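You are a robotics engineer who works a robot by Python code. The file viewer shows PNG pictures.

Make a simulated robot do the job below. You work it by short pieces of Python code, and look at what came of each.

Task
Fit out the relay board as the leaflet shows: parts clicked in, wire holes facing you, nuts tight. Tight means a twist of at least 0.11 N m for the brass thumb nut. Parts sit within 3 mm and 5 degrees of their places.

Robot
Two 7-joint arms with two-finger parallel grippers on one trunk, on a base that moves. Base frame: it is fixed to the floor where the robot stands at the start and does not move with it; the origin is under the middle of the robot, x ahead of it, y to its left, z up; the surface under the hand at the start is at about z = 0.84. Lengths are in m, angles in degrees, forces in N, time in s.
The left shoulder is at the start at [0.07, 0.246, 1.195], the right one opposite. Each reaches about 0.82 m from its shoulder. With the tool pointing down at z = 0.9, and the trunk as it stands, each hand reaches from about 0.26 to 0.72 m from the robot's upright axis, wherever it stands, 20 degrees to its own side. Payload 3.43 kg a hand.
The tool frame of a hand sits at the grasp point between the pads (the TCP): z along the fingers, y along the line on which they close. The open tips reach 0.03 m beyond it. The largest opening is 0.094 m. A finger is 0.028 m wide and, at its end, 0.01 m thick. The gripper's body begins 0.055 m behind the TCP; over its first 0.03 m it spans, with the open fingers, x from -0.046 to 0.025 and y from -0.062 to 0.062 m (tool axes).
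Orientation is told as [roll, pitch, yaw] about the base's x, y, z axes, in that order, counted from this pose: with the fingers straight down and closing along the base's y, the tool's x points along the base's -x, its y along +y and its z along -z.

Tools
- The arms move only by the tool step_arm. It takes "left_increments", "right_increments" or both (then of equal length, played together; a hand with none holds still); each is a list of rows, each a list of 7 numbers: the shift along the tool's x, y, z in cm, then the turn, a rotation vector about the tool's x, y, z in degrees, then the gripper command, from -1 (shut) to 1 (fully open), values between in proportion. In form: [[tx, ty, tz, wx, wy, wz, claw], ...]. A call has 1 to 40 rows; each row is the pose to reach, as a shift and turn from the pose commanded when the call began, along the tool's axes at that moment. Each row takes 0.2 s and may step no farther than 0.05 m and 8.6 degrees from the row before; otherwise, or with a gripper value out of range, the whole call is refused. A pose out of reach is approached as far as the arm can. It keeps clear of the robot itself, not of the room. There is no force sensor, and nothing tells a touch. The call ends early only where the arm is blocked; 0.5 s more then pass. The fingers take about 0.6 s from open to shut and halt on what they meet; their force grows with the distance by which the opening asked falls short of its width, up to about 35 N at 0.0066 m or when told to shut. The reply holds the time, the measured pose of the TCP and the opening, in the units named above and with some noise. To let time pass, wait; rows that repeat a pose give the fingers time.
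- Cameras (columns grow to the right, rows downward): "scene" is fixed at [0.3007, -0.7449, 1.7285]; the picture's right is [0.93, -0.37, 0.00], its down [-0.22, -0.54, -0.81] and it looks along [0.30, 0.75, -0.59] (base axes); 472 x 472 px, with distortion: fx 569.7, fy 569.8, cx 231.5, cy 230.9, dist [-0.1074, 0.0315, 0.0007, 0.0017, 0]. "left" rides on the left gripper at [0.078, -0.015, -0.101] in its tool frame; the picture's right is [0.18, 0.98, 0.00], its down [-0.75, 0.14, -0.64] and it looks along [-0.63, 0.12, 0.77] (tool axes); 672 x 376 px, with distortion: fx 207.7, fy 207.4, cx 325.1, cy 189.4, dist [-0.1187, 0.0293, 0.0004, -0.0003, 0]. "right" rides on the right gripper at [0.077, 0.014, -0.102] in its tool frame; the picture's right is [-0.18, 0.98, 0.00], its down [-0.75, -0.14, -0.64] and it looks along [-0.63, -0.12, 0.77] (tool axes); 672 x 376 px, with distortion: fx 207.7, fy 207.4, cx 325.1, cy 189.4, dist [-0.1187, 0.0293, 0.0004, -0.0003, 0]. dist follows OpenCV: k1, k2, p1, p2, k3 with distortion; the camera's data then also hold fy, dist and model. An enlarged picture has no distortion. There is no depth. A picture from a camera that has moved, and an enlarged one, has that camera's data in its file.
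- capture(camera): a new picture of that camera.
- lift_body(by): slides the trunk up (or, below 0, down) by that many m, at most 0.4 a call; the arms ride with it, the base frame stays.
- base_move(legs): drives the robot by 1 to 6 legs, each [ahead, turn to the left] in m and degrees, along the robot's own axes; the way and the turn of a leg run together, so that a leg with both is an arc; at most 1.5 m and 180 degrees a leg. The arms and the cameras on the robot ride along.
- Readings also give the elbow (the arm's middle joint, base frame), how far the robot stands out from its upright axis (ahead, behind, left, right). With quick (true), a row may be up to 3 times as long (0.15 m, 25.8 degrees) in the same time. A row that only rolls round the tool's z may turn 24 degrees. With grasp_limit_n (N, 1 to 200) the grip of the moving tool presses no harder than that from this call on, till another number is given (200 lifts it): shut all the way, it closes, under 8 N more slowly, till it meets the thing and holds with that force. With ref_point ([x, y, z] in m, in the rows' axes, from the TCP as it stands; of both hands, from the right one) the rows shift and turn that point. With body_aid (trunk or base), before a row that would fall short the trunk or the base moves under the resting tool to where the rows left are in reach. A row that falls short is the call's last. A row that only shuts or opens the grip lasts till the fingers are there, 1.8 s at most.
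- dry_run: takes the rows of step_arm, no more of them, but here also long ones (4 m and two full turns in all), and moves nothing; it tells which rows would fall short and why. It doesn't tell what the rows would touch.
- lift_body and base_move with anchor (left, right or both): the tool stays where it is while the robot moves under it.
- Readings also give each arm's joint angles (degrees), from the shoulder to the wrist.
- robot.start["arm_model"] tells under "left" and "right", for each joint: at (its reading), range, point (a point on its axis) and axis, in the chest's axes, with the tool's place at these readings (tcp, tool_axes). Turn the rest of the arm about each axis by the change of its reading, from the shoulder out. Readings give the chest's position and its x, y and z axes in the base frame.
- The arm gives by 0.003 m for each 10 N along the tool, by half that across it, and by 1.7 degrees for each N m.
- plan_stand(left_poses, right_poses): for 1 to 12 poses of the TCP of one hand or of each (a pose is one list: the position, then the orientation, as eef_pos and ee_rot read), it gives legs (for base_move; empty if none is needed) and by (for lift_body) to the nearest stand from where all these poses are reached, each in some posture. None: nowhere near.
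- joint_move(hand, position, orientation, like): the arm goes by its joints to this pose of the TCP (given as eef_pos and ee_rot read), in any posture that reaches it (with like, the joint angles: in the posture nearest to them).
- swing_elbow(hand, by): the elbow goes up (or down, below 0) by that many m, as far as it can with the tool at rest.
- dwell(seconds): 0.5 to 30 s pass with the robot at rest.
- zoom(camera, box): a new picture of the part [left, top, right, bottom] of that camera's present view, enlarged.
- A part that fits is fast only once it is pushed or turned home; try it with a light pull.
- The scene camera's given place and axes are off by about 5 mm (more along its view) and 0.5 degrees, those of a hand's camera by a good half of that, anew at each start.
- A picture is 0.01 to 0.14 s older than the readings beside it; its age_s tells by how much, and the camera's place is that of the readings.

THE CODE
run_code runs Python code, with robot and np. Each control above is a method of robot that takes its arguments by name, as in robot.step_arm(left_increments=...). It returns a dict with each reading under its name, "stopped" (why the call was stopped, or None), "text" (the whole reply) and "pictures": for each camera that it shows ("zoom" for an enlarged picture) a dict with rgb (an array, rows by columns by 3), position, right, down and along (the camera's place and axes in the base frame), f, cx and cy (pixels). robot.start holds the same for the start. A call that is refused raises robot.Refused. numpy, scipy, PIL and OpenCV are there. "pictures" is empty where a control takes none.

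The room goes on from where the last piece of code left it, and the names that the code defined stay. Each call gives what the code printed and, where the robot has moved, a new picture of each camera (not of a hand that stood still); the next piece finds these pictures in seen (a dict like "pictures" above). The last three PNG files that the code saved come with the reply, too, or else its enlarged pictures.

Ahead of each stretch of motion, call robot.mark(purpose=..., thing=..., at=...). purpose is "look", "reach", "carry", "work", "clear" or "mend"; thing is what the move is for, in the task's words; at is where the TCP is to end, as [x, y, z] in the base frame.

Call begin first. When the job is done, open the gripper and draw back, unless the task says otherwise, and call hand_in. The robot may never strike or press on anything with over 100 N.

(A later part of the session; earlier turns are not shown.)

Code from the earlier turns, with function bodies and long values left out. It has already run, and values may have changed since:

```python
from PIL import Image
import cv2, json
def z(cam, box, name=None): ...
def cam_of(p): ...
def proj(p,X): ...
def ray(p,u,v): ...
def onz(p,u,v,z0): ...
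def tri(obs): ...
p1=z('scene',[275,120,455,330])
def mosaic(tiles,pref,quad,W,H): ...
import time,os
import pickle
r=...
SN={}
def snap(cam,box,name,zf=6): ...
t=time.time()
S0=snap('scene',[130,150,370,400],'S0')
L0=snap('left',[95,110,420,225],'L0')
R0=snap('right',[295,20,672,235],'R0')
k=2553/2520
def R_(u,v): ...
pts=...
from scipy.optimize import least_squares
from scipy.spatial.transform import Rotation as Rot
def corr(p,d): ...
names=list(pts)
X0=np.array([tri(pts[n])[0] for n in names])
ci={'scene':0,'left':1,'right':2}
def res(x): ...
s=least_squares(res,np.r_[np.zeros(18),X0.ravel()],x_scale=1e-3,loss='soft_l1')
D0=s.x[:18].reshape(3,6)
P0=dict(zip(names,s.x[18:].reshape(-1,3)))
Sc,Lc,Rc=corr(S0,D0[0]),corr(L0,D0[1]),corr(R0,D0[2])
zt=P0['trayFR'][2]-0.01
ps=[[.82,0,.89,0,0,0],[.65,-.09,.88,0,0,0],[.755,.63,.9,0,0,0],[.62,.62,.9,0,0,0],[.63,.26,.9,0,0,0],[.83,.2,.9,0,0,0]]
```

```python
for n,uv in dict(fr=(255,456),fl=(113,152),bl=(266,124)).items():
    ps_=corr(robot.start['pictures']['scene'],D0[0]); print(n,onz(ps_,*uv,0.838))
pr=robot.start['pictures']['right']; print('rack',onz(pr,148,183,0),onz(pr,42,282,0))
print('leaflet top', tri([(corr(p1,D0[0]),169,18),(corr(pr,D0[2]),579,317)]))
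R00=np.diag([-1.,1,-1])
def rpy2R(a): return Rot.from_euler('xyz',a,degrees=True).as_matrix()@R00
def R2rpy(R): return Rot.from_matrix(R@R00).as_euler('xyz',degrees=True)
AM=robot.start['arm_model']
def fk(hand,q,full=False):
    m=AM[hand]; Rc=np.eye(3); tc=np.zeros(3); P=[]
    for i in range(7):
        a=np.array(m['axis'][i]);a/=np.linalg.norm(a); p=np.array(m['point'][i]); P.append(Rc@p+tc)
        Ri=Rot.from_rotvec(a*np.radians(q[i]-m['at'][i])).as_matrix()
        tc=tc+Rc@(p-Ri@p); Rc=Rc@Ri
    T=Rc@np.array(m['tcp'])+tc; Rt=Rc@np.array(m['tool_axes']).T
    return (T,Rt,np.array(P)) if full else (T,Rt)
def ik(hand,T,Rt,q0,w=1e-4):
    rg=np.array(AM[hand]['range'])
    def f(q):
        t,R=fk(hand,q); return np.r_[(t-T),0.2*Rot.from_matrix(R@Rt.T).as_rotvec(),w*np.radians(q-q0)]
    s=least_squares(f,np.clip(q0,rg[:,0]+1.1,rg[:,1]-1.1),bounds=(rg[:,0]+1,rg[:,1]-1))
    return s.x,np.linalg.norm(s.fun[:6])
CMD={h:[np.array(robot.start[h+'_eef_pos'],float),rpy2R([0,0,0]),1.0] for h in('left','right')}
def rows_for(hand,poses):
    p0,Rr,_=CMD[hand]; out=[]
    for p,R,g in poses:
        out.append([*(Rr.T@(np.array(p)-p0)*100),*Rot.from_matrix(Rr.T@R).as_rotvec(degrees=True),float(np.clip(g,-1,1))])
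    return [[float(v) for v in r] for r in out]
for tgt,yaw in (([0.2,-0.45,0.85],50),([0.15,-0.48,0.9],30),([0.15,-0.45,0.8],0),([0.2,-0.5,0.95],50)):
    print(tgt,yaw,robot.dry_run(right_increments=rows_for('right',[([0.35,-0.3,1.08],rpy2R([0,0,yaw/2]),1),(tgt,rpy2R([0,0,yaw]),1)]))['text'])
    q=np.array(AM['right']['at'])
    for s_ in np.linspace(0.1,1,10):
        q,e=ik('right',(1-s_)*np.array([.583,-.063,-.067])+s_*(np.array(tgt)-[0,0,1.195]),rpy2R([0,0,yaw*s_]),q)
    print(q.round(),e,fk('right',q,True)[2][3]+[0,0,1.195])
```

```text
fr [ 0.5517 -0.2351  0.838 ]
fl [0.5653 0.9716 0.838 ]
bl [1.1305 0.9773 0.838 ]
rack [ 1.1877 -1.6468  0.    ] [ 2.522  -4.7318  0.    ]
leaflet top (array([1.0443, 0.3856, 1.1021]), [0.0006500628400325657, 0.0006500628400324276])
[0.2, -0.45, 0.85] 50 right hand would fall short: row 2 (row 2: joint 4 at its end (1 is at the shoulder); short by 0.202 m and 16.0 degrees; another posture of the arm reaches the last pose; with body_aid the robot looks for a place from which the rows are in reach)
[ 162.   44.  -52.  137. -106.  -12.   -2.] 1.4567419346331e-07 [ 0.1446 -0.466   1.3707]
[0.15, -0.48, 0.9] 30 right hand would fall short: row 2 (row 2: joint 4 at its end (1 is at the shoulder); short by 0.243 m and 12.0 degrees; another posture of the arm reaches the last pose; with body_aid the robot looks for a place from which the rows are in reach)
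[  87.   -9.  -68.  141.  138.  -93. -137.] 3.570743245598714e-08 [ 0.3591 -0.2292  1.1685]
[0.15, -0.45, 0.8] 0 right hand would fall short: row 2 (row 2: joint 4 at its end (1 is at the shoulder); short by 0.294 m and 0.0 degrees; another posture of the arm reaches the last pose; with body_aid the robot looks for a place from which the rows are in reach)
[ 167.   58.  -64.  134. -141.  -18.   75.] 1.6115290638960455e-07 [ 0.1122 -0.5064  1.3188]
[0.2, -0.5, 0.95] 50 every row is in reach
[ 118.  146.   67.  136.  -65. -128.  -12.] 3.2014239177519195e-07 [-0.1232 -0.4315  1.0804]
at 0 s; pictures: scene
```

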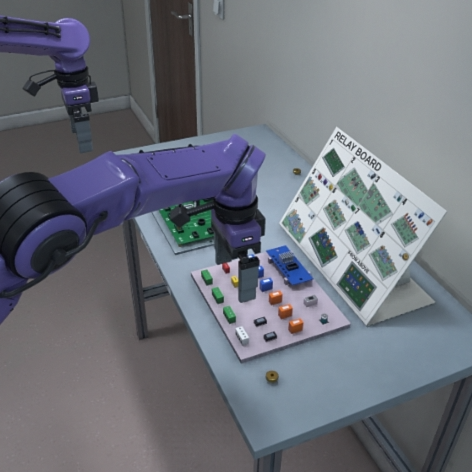

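```python
from scipy.spatial.transform import Slerp
def plan(start,way,vmax=0.04,amax=0.012,wmax=7.0,dg=0.7):
    """way: list of dict(p,R,g,r=corner radius,v=speed on the leg to it). returns list of poses (0.2 s apart)"""
    W=[dict(p=np.array(start[0],float),R=start[1],g=start[2],r=0,v=vmax)]
    for w in way:
        W.append(dict(p=np.array(w.get('p',W[-1]['p']),float),R=w.get('R',W[-1]['R']),g=w.get('g',W[-1]['g']),r=w.get('r',0),v=w.get('v',vmax)))
    Rb=Rot.from_matrix(W[0]['R']); KW=vmax/np.radians(wmax); KG=vmax/dg
    Q=np.array([np.r_[w['p'],(Rot.from_matrix(w['R'])*Rb.inv()).as_rotvec()*KW,w['g']*KG] for w in W])
    nrm=lambda d: np.maximum(np.maximum(np.linalg.norm(d[...,:3],axis=-1),np.linalg.norm(d[...,3:6],axis=-1)),np.abs(d[...,6]))
    P=[Q[0]];V=[vmax]
    def line(a,b,v):
        n=max(2,int(nrm(b-a)/0.0002))
        for t in np.linspace(0,1,n+1)[1:]: P.append(a+(b-a)*t);V.append(v)
    cur=Q[0]
    for i in range(1,len(Q)):
        if i<len(Q)-1 and W[i]['r']>0:
            la=np.linalg.norm((Q[i]-Q[i-1])[:3]);lb=np.linalg.norm((Q[i+1]-Q[i])[:3])
            rem=np.linalg.norm((Q[i]-cur)[:3])
            a=Q[i]+(Q[i-1]-Q[i])*min(W[i]['r'],rem)/la; b=Q[i]+(Q[i+1]-Q[i])*min(W[i]['r']/lb,0.5 if W[i+1]['r']>0 else 0.95)
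            if nrm(a-cur)>1e-7: line(cur,a,W[i]['v'])
            n=max(4,int((nrm(a-Q[i])+nrm(b-Q[i]))/0.0002))
            for t in np.linspace(0,1,n+1)[1:]: P.append((1-t)**2*a+2*t*(1-t)*Q[i]+t*t*b);V.append(max(W[i]['v'],W[i+1]['v']))
            cur=b
        else:
            if nrm(Q[i]-cur)>1e-7: line(cur,Q[i],W[i]['v'])
            cur=Q[i]
            if i<len(Q)-1 and len(P)>1:
                d1=(Q[i]-Q[i-1]);d2=(Q[i+1]-Q[i]); c=d1[:3]@d2[:3]/(np.linalg.norm(d1[:3])*np.linalg.norm(d2[:3])+1e-12)
                if c<0.9: V[-1]=min(V[-1],0.002)
    P=np.array(P);V=np.array(V,float)
    if len(P)<2: return [(W[-1]['p'],W[-1]['R'],W[-1]['g'])]
    ds=nrm(np.diff(P,axis=0)); V[0]=V[-1]=0.0005
    for i in range(1,len(V)): V[i]=min(V[i],np.sqrt(V[i-1]**2+2*amax*ds[i-1]))
    for i in range(len(V)-2,-1,-1): V[i]=min(V[i],np.sqrt(V[i+1]**2+2*amax*ds[i]))
    T=np.r_[0,np.cumsum(ds/(0.5*(V[1:]+V[:-1])))]; n=max(1,int(np.ceil(T[-1]-0.05)))
    out=[]
    for t in np.linspace(0,T[-1],n+1)[1:]:
        q=np.array([np.interp(t,T,P[:,j]) for j in range(7)])
        out.append((q[:3],(Rot.from_rotvec(q[3:6]/KW)*Rb).as_matrix(),q[6]/KG))
    return out
LOG=[]
def play(hand,poses,**kw):
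    r=None
    for i in range(0,len(poses),40):
        ch=poses[i:i+40]
        r=robot.step_arm(**{hand+'_increments':rows_for(hand,ch)},**kw)
        CMD[hand]=[np.array(ch[-1][0]),ch[-1][1],ch[-1][2]]
        LOG.append(dict(cmd=[np.copy(c) for c in CMD[hand]],hand=hand,**{k:v for k,v in r.items() if k!='pictures'}))
        if r['stopped']: print('STOPPED',r['stopped'],r['text']); break
    global LAST; LAST=r
    print('t',r['time'],'rows',len(poses),'meas',r[hand+'_eef_pos'],r[hand+'_ee_rot'],'w',r[hand+'_gripper_width'],'meas-cmd mm',np.round((np.array(r[hand+'_eef_pos'])-CMD[hand][0])*1000,1))
    return r
def dry(hand,poses):
    st=max(1,int(np.ceil(len(poses)/40)))
    return robot.dry_run(**{hand+'_increments':rows_for(hand,poses[::-1][::st][::-1])})['text']
for yaw in (0,30,60):
    pp=plan(CMD['right'],[dict(p=[0.45,-0.45,1.05],R=rpy2R([0,0,yaw/2]),r=0.3),dict(p=[0.16,-0.50,0.72],R=rpy2R([0,0,yaw]))],vmax=0.045)
    print(yaw,len(pp),dry('right',pp))
print(robot.dry_run(right_increments=rows_for('right',pp)).keys())
```

```text
0 22 every row is in reach
30 22 every row is in reach
60 22 every row is in reach
dict_keys(['stopped', 'text', 'every row is in reach', 'pictures'])
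at 0 s; pictures: scene
```

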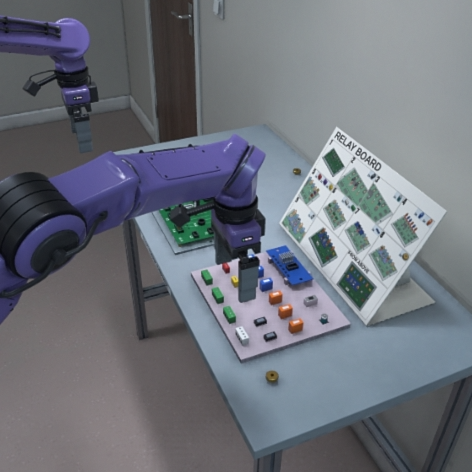

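```python
robot.mark(purpose='clear',thing='right arm off the parts tray',at=[0.16,-0.50,0.72])
r=play('right',pp); print(r['text'])
```

```text
t 5.0 rows 22 meas [0.1601, -0.5009, 0.7214] [-0.1, 0.1, 60.1] w 0.0937 meas-cmd mm [ 0.1 -0.9  1.4]
time: 5.0
left_eef_pos: [0.4165, 0.4143, 1.1989]
left_ee_rot: [0.0, 0.1, 0.1]
left_gripper_width: 0.0939
left_joint angles: [169.3, -6.3, -32.5, 104.5, 35.6, -83.1, -11.5]
left_elbow: [0.1475, 0.2316, 1.4752]
right_eef_pos: [0.1601, -0.5009, 0.7214]
right_ee_rot: [-0.1, 0.1, 60.1]
right_gripper_width: 0.0937
right_joint angles: [107.1, 45.3, -30.7, 113.8, -64.8, 24.4, -59.8]
right_elbow: [0.2625, -0.4638, 1.2272]
right joints allow a turn about the tool's z of: [360.0, -150.0]
trunk travel left (down, up): [-0.775, 0.065]
robot x, y, heading: [-0.0008, 0.0018, 0.2]
stands out: [0.464, 0.272, 0.476, 0.586]
chest position: [-0.0002, 0.0002, 1.1953]
chest axes: [[1.0, 0.0, -0.0001], [0.0, 1.0, 0.0], [0.0001, 0.0, 1.0]]
at 5 s; pictures: scene, right
```

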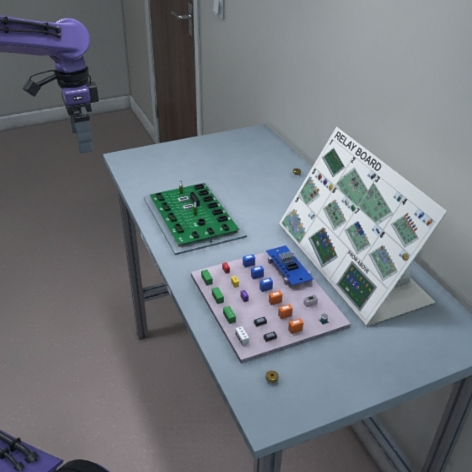

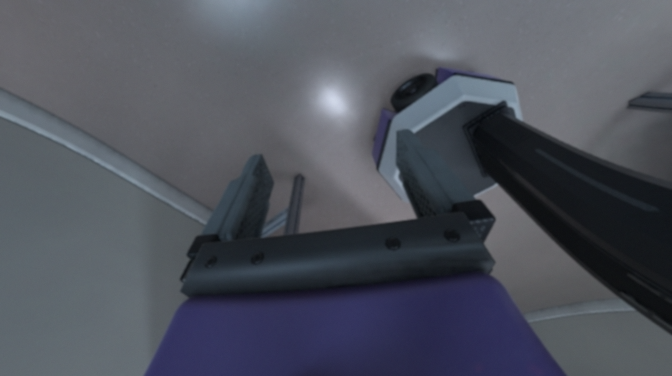

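```python
pr=seen['right']
for n,uv,z_ in (('wheel',(412,76),0.0),('c1',(377,168),0.25),('c2',(392,113),0.25),('c3',(455,73),0.25),('c4',(516,84),0.25),('col_a',(468,126),0.28),('col_b',(483,175),0.28),('col_c',(505,104),0.28),('leg',(300,176),0)):
    print(n,onz(pr,*uv,z_))
for uv in ((490,178),(560,252),(660,332),(520,121),(670,190)):
    C,d=ray(pr,*uv); t=(0-C[1])/d[1]; print(uv,C+t*d)
z('right',[360,40,672,340],'z1.png')
S1=snap('scene',[135,160,360,395],'S1'); Image.fromarray(S1['rgb']).save('S1.png')
```

```text
wheel [-0.0402 -0.2439  0.    ]
c1 [ 0.2289 -0.1549  0.25  ]
c2 [ 0.096  -0.2873  0.25  ]
c3 [-0.0895 -0.2768  0.25  ]
c4 [-0.2191 -0.1436  0.25  ]
col_a [-0.0597 -0.1301  0.28  ]
col_b [-0.0492  0.0872  0.28  ]
col_c [-0.1663 -0.128   0.28  ]
leg [ 0.5957 -0.1831  0.    ]
(490, 178) [-0.0362  0.      0.3748]
(560, 252) [-0.0337  0.      0.62  ]
(660, 332) [-0.0354  0.      0.7391]
(520, 121) [-0.2197  0.      0.232 ]
(670, 190) [-0.2115  0.      0.563 ]
at 5 s; pictures: z1.png, S1.png
```

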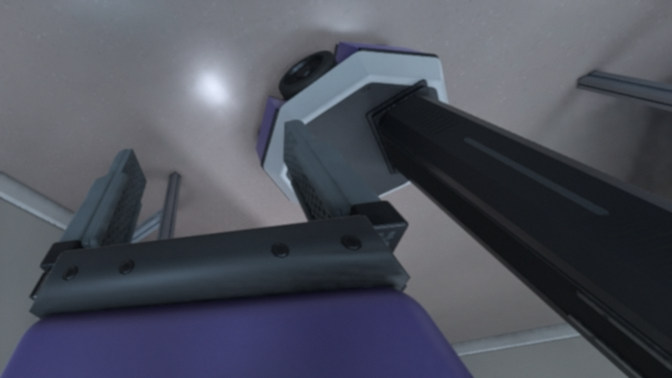

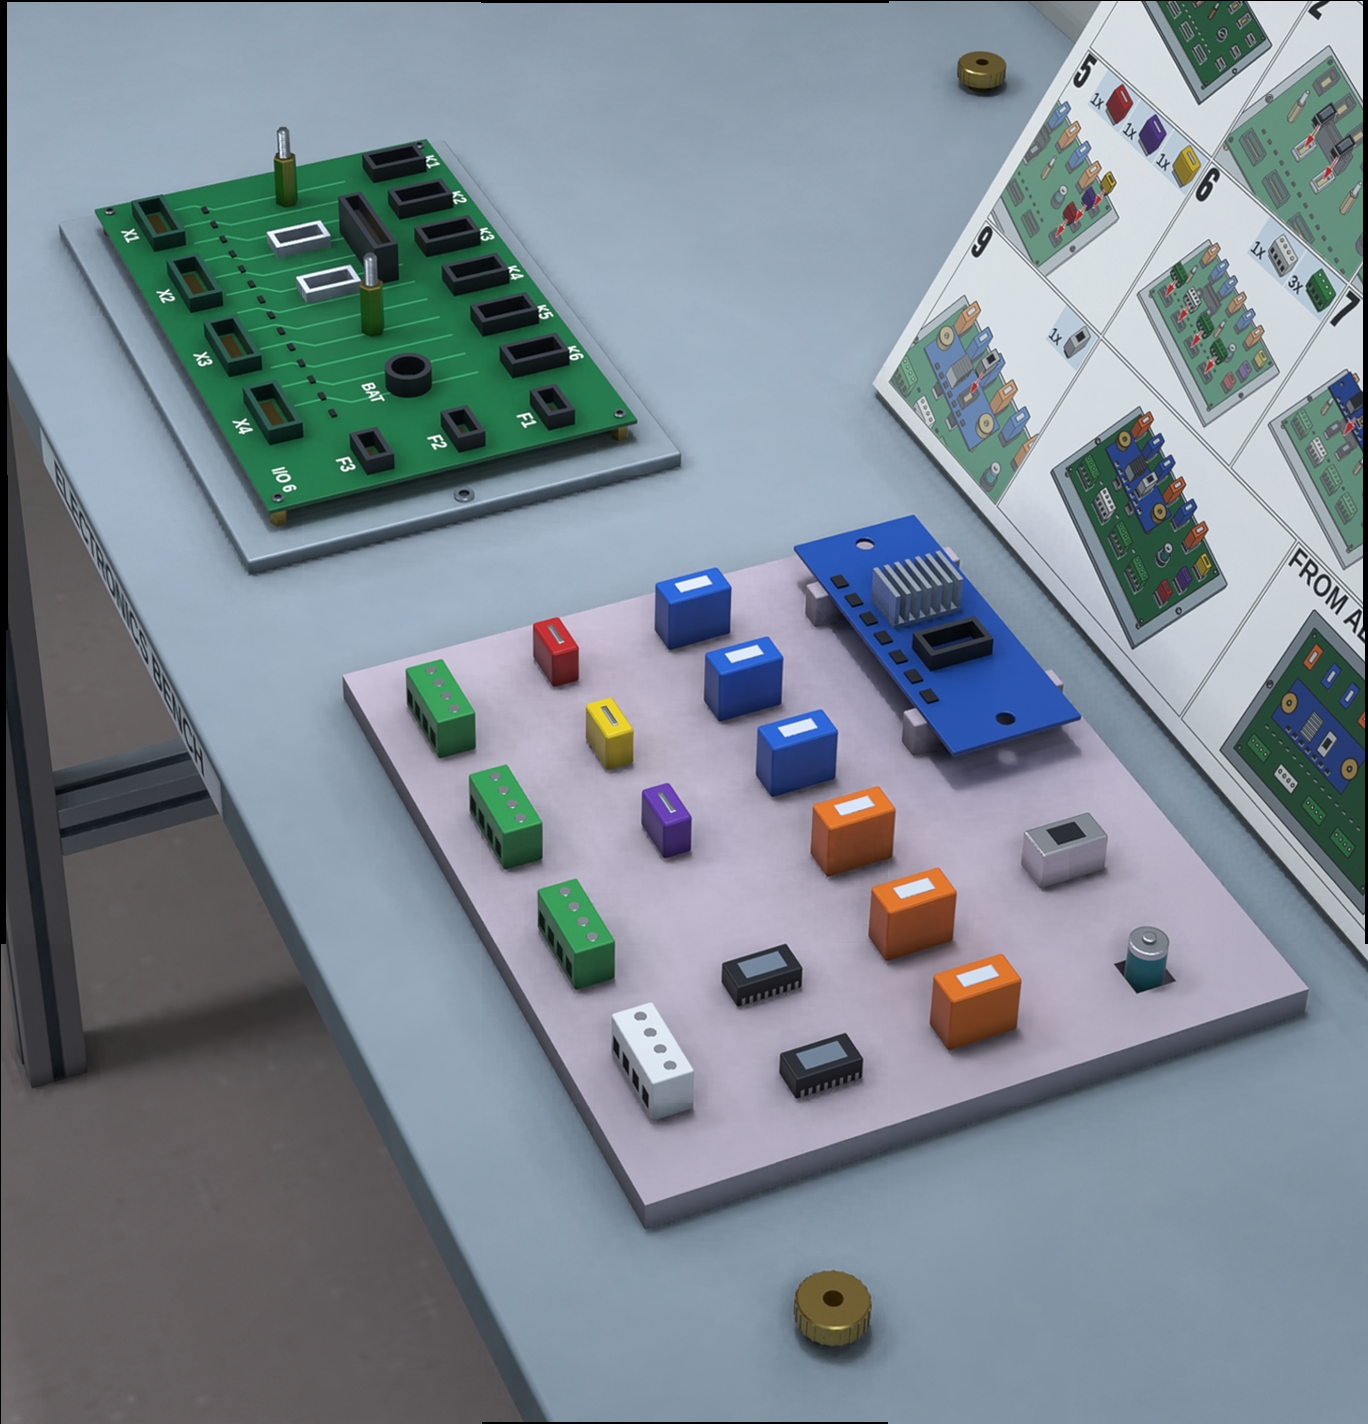

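```python
SN['L0']['read']={k:v for k,v in robot.start.items() if k not in('pictures','arm_model')}
SN['R0']['read']=SN['L0']['read']
Lf0=snap('left',[205,112,445,215],'Lf0'); Lf0['read']=LOG[-1]
robot.mark(purpose='reach',thing='first chip (drive up to the bench)',at=[0.686,0.414,1.199])
r=robot.base_move(legs=[[0.27,0]]); print(r['text']); LAST=r
```

```text
time: 7.3
left_eef_pos: [0.6846, 0.4137, 1.1973]
left_ee_rot: [0.0, 0.2, 0.2]
left_gripper_width: 0.0939
left_joint angles: [169.3, -6.3, -32.5, 104.5, 35.6, -83.1, -11.5]
left_elbow: [0.4185, 0.2292, 1.4762]
right_eef_pos: [0.4292, -0.5009, 0.7184]
right_ee_rot: [0.0, 0.1, 60.1]
right_gripper_width: 0.0937
right_joint angles: [107.1, 45.3, -30.6, 113.8, -64.8, 24.3, -59.8]
right_elbow: [0.5275, -0.4642, 1.2269]
trunk travel left (down, up): [-0.775, 0.065]
robot x, y, heading: [0.2673, -0.0002, -0.0]
stands out: [0.465, 0.272, 0.475, 0.586]
chest position: [0.2688, -0.0003, 1.1958]
chest axes: [[1.0, 0.0011, -0.001], [-0.0011, 1.0, 0.0001], [0.001, -0.0001, 1.0]]
at 7 s; pictures: scene, right, left, 104_zoom.png, 105_zoom.png, 106_zoom.png
```

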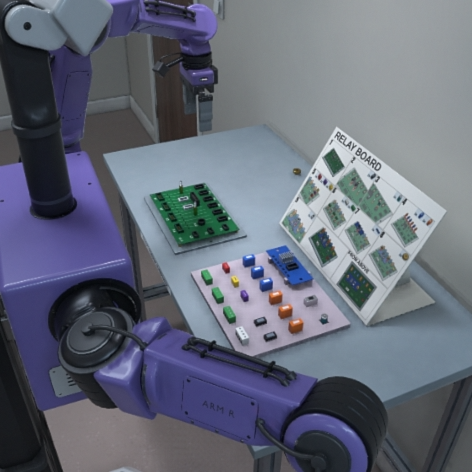

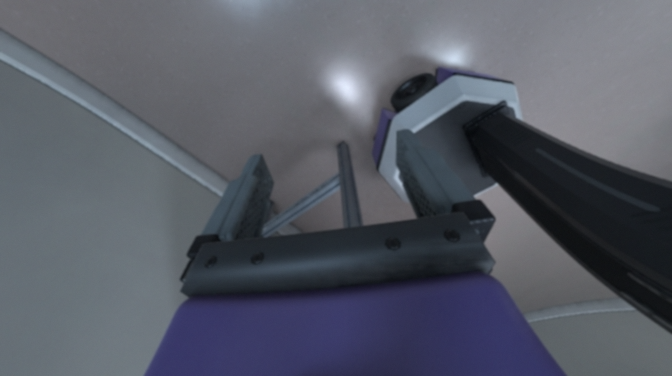

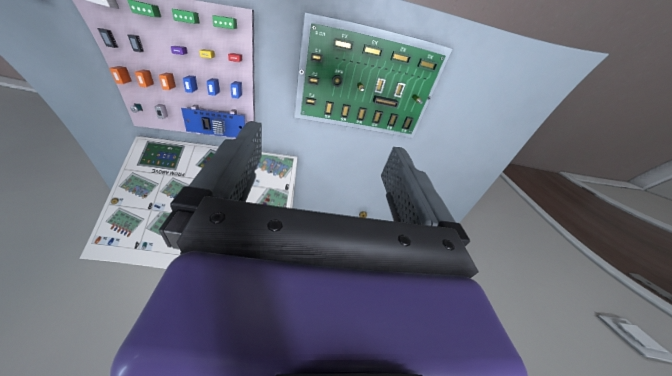

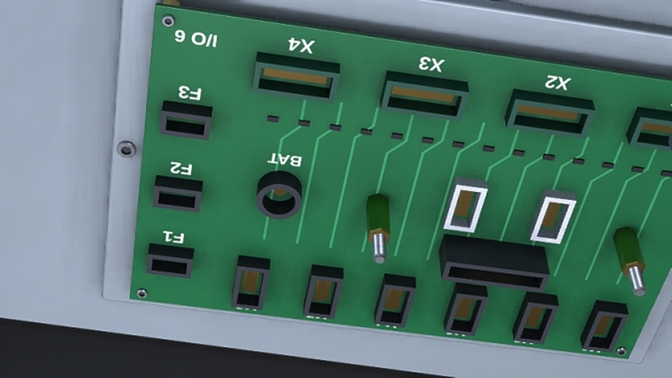

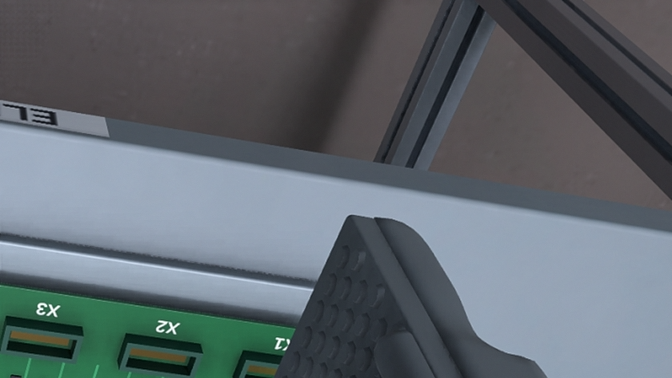

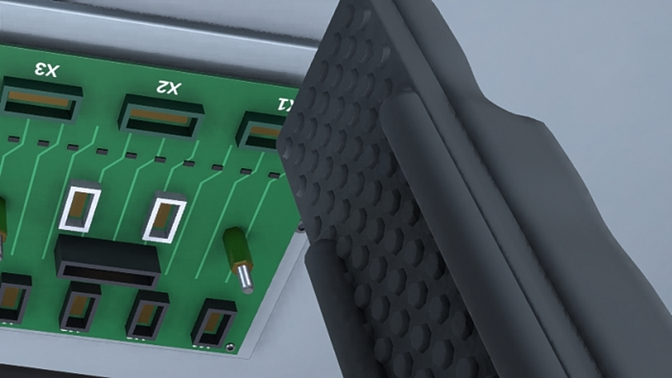

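```python
def snap2(cam,box,name,zf=6):
    o=snap(cam,box,name,zf); o['read']={k:v for k,v in LAST.items() if k!='pictures'}; o['cmd']=[np.copy(c) for c in CMD['left']]
    pickle.dump(o,open(name+'.pkl','wb')); return o
CMD['left'][0]=np.array([0.4159+0.2688,0.4133-0.0003-0.0005,1.199]); CMD['right'][0]=CMD['right'][0]+[0.2688,0,0]
L1=snap2('left',[85,0,460,145],'L1'); print(L1['rgb'].shape)
Image.fromarray(L1['rgb']).save('L1.png')
```

```text
(1026, 2615, 3)
at 7 s; pictures: none, as the robot has not moved
```

View /workdir/runs/start0/L1.png

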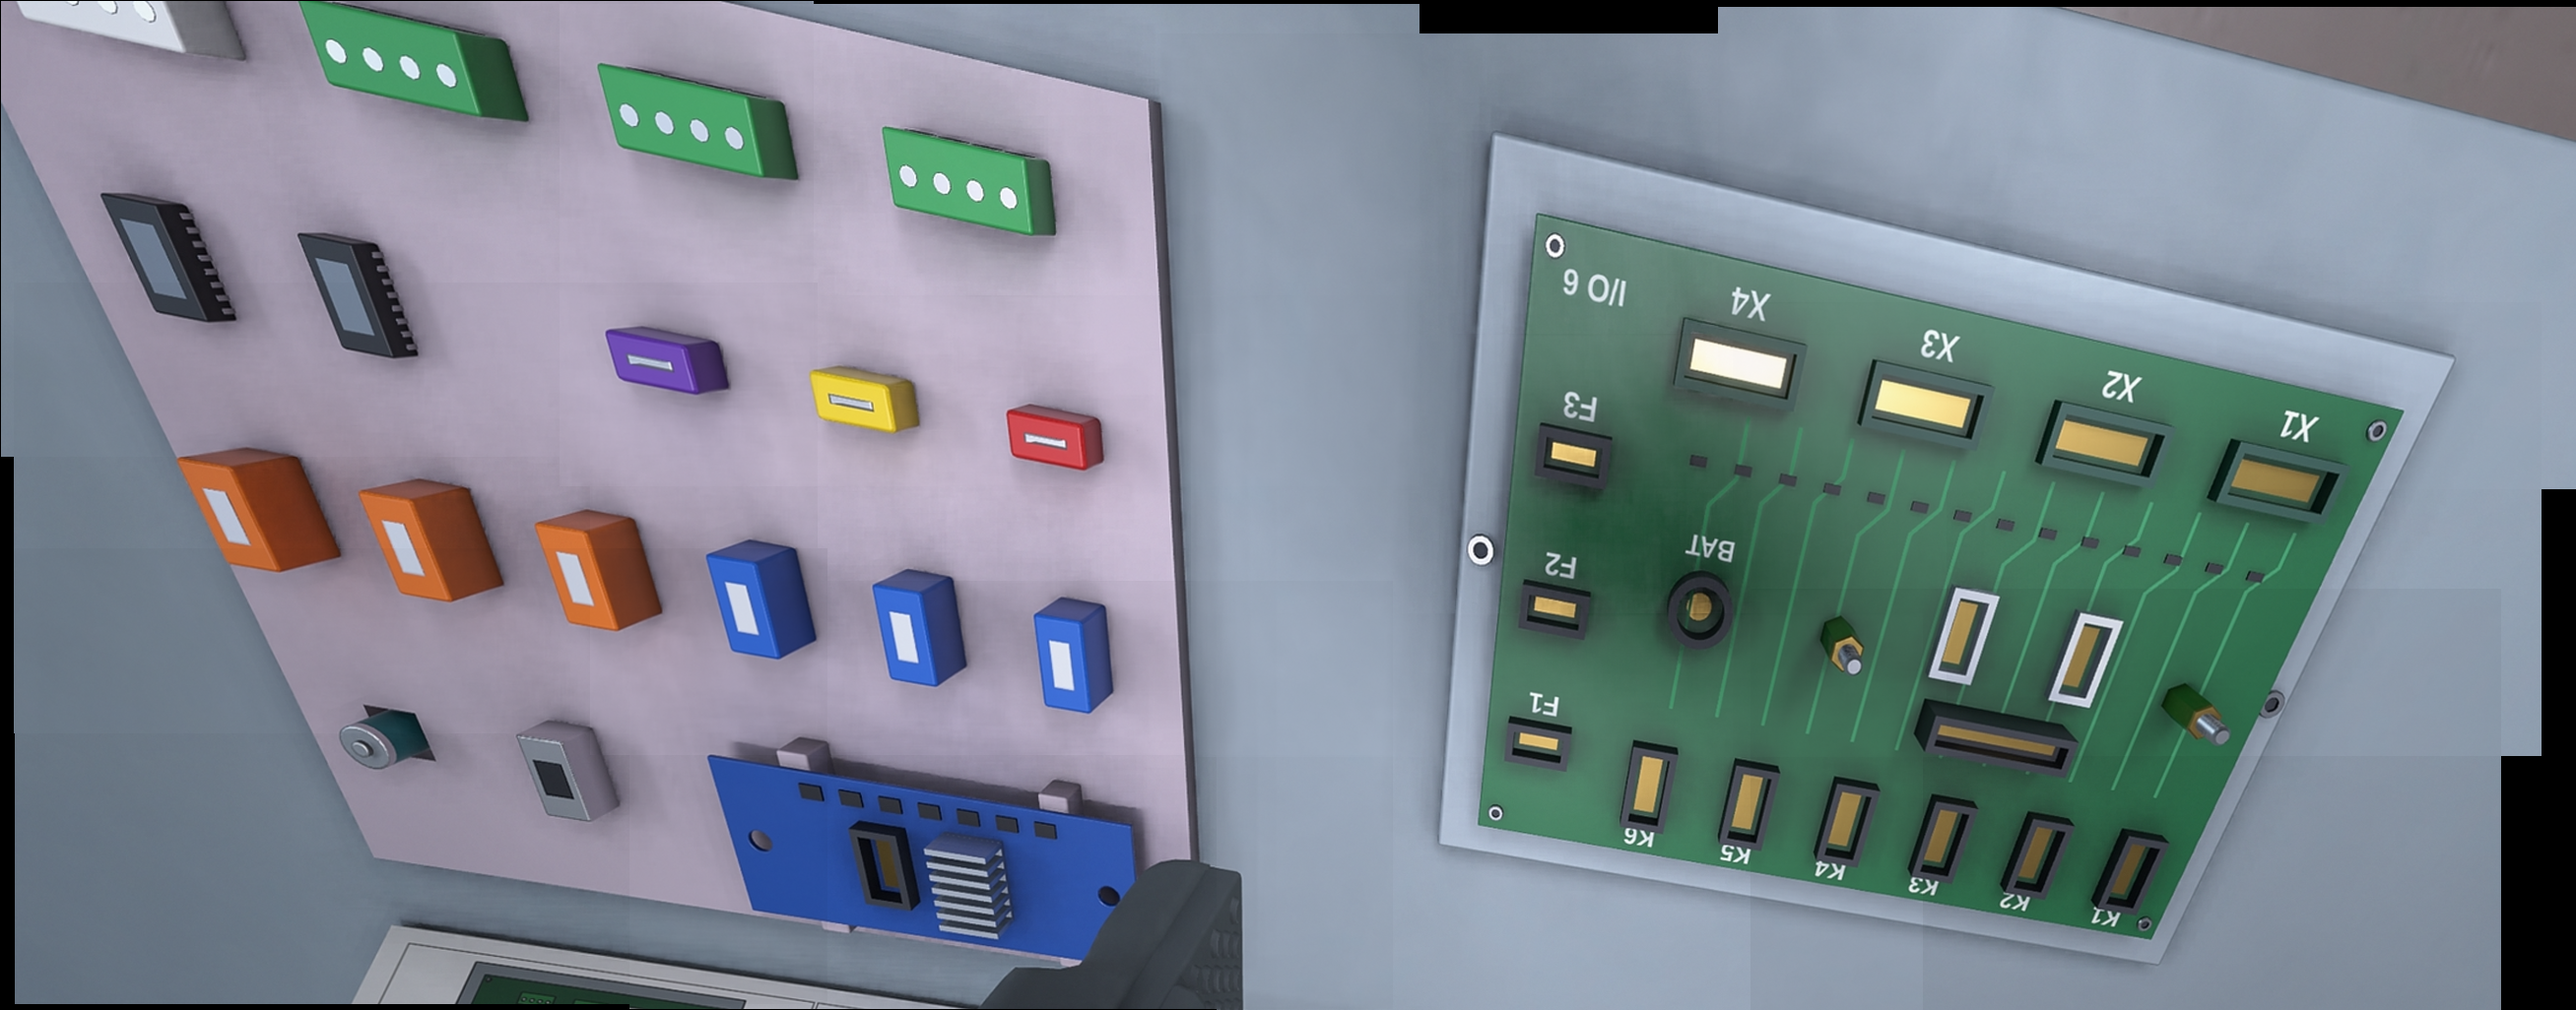

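```python
k1=2615/2576
def L1_(u,v): return (L1,u*k1,v*k1)
add={'trayFR':[(S1,646,1206)],'trayFL':[(S1,343,676),L1_(1148,99)],'trayBR':[(S1,1308,989),L1_(374,857)],'nut1':[(S1,833,1298)],'nut2':[(S1,982,62)],
'bat':[(S1,1149,937),L1_(360,749)],'wh4':[(S1,640,1016)],'g3_4':[(S1,431,670),L1_(1008,198)],'g2_1':[(S1,521,818),L1_(629,115)],'g1_1':[(S1,592,936),L1_(336,51)],
'or1':[(S1,977,975),L1_(226,517)],'chip1':[(S1,822,1052),L1_(153,259)],'scrFR':[(S1,277,497),L1_(1555,246)],'scrM':[(S1,464,494),L1_(1480,550)],
'scrBR':[(S1,620,413),L1_(1495,814)],'BAT':[(S1,408,367),L1_(1699,616)],'F3':[(S1,372,441),L1_(1572,459)],'F1':[(S1,552,398),L1_(1537,749)],
'stud':[(S1,370,256),L1_(1853,666)],'cardhole':[(S1,864,544),L1_(1109,897)],'red':[(S1,555,634),L1_(1045,442)],'yel':[(S1,608,713),L1_(850,404)],'K6':[(S1,534,347),L1_(1648,792)],
'X4':[(S1,272,404),L1_(1743,368)],'scrFL':[(S1,109,211),L1_(2376,431)],'scrBL':[(S1,420,145),L1_(2144,925),(L0,1853,685)],'stud2':[(S1,283,129),L1_(2221,738),(L0,1872,623)],
'cardhole2':[(S1,1005,718),L1_(760,841)],'mod':[(S1,1065,832),L1_(553,779)],'chip2':[(S1,762,962),L1_(344,297),(L0,574,374)],'bl3':[(S1,693,583),L1_(1061,667),R_(1297,874)]}
for n,o in add.items(): pts.setdefault(n,[]).extend(o)
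names=list(pts); X0=np.array([tri(pts[n])[0] for n in names])
def res(x):
    D=x[:30].reshape(5,6); X=x[30:].reshape(-1,3); r=[]
    cams={id(S0):corr(S0,D[0]),id(S1):corr(S1,D[0]),id(L0):corr(L0,D[1]+D[3]),id(L1):corr(L1,D[1]+D[4]),id(R0):corr(R0,D[2])}
    for i,n in enumerate(names):
        for p,u,v in pts[n]: r+=list((proj(cams[id(p)],X[i])[0]-[u,v])/1.0)
    r+=list(D[0]/([.005]*3+[.0087]*3))+list(D[1]/([.003]*3+[.005]*3))+list(D[2]/([.003]*3+[.005]*3))+list(D[3]/([.001]*3+[.002]*3))+list(D[4]/([.001]*3+[.002]*3))
    P=dict(zip(names,X))
    for a,b in (('trayFR','trayFL'),('trayFR','trayBR'),('nut1','nut2'),('scrFR','scrBR'),('wh1','g3_4'),('scrFR','scrFL'),('stud','stud2')): r.append((P[a][2]-P[b][2])/0.0002)
    return np.array(r)
s=least_squares(res,np.r_[np.zeros(30),X0.ravel()],x_scale=1e-3,loss='soft_l1')
D0=s.x[:30].reshape(5,6); print(np.c_[D0[:,:3]*1000,np.degrees(D0[:,3:])]); print(np.sqrt(np.mean(s.fun**2)),np.abs(s.fun).max())
P0=dict(zip(names,s.x[30:].reshape(-1,3)))
print({n:np.round(P0[n]*1000,1).tolist() for n in names})
Sc,L0c,L1c,Rc=corr(S1,D0[0]),corr(L0,D0[1]+D0[3]),corr(L1,D0[1]+D0[4]),corr(R0,D0[2])
bc=(P0['scrFR']+P0['scrBL']+P0['scrFL']+P0['scrBR'])/4; dv=(P0['scrFL']-P0['scrFR']+P0['scrBL']-P0['scrBR']); byaw=np.arctan2(-dv[0],dv[1])
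dv=P0['trayFL']-P0['trayFR']; tyaw=np.arctan2(-dv[0],dv[1]); tc=(P0['trayFL']+P0['trayBR'])/2
print(bc,np.degrees(byaw),tc,np.degrees(tyaw))
def Rz(a): return np.array([[np.cos(a),-np.sin(a),0],[np.sin(a),np.cos(a),0],[0,0,1]])
def ortho(p,c,yaw,z0,xr,yr,s=5):
    """x up, y left; s px per mm"""
    xs=np.arange(xr[1],xr[0],-1/s);ys=np.arange(yr[1],yr[0],-1/s)
    Y,X=np.meshgrid(ys,xs); Pw=np.c_[X.ravel(),Y.ravel(),np.zeros(X.size)]/1000@Rz(yaw).T+[c[0],c[1],z0]
    m=proj(p,Pw).astype(np.float32).reshape(*X.shape,2)
    return cv2.remap(p['rgb'],m[...,0],m[...,1],cv2.INTER_CUBIC)
Image.fromarray(ortho(L1c,bc,byaw,P0['K6'][2],(-100,100),(-140,140))).save('o1.png')
```

```text
[[ 0.5881 -1.6691  1.6976  0.0695 -0.03   -0.1442]
 [-0.0955  2.1105 -0.4768 -0.281   0.2383 -0.2527]
 [-1.0885 -2.8297  0.3521  0.2351 -0.2839  0.1109]
 [ 0.1491  0.3648 -0.6116 -0.0125 -0.0156  0.0173]
 [-0.1601 -0.1526  0.5316 -0.0199  0.0486 -0.0521]]
0.7036321297948294 4.465028132580528
{'trayFR': [610.9, -29.8, 848.9], 'trayFL': [604.6, 270.5, 848.9], 'trayBR': [870.7, -24.5, 848.9], 'nut1': [651.3, -90.4, 851.5], 'nut2': [1067.4, 613.1, 851.6], 'bat': [820.2, 4.6, 866.7], 'wh1': [636.0, 9.3, 868.5], 'wh4': [635.4, 34.6, 868.4], 'g3_4': [631.2, 238.6, 868.4], 'or1': [750.1, 3.2, 874.7], 'chip1': [690.1, 2.2, 860.1], 'scrFR': [613.5, 381.8, 858.1], 'scrM': [692.5, 369.2, 846.5], 'scrBR': [771.6, 384.9, 858.1], 'BAT': [693.1, 441.4, 866.6], 'F3': [660.3, 394.6, 865.1], 'stud': [692.1, 487.3, 897.1], 'cardhole': [825.2, 250.0, 866.8], 'g2_1': [633.2, 145.4, 868.3], 'g1_1': [634.6, 77.5, 868.5], 'X4': [628.9, 438.9, 864.8], 'F1': [744.3, 396.5, 864.5], 'red': [685.2, 242.2, 867.4], 'yel': [686.3, 188.3, 868.2], 'K6': [751.0, 436.6, 865.3], 'scrFL': [608.0, 629.1, 858.1], 'scrBL': [766.5, 633.0,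 857.4], 'stud2': [689.8, 607.4, 897.1], 'cardhole2': [827.5, 130.0, 867.3], 'mod': [818.6, 64.9, 866.4], 'chip2': [689.0, 50.3, 860.1], 'bl3': [745.0, 243.7, 875.1]}
[0.6899 0.5072 0.8579] 1.2188443201586576 [0.7376 0.123  0.8489] 1.2138361484953257
at 7 s; pictures: o1.png
```

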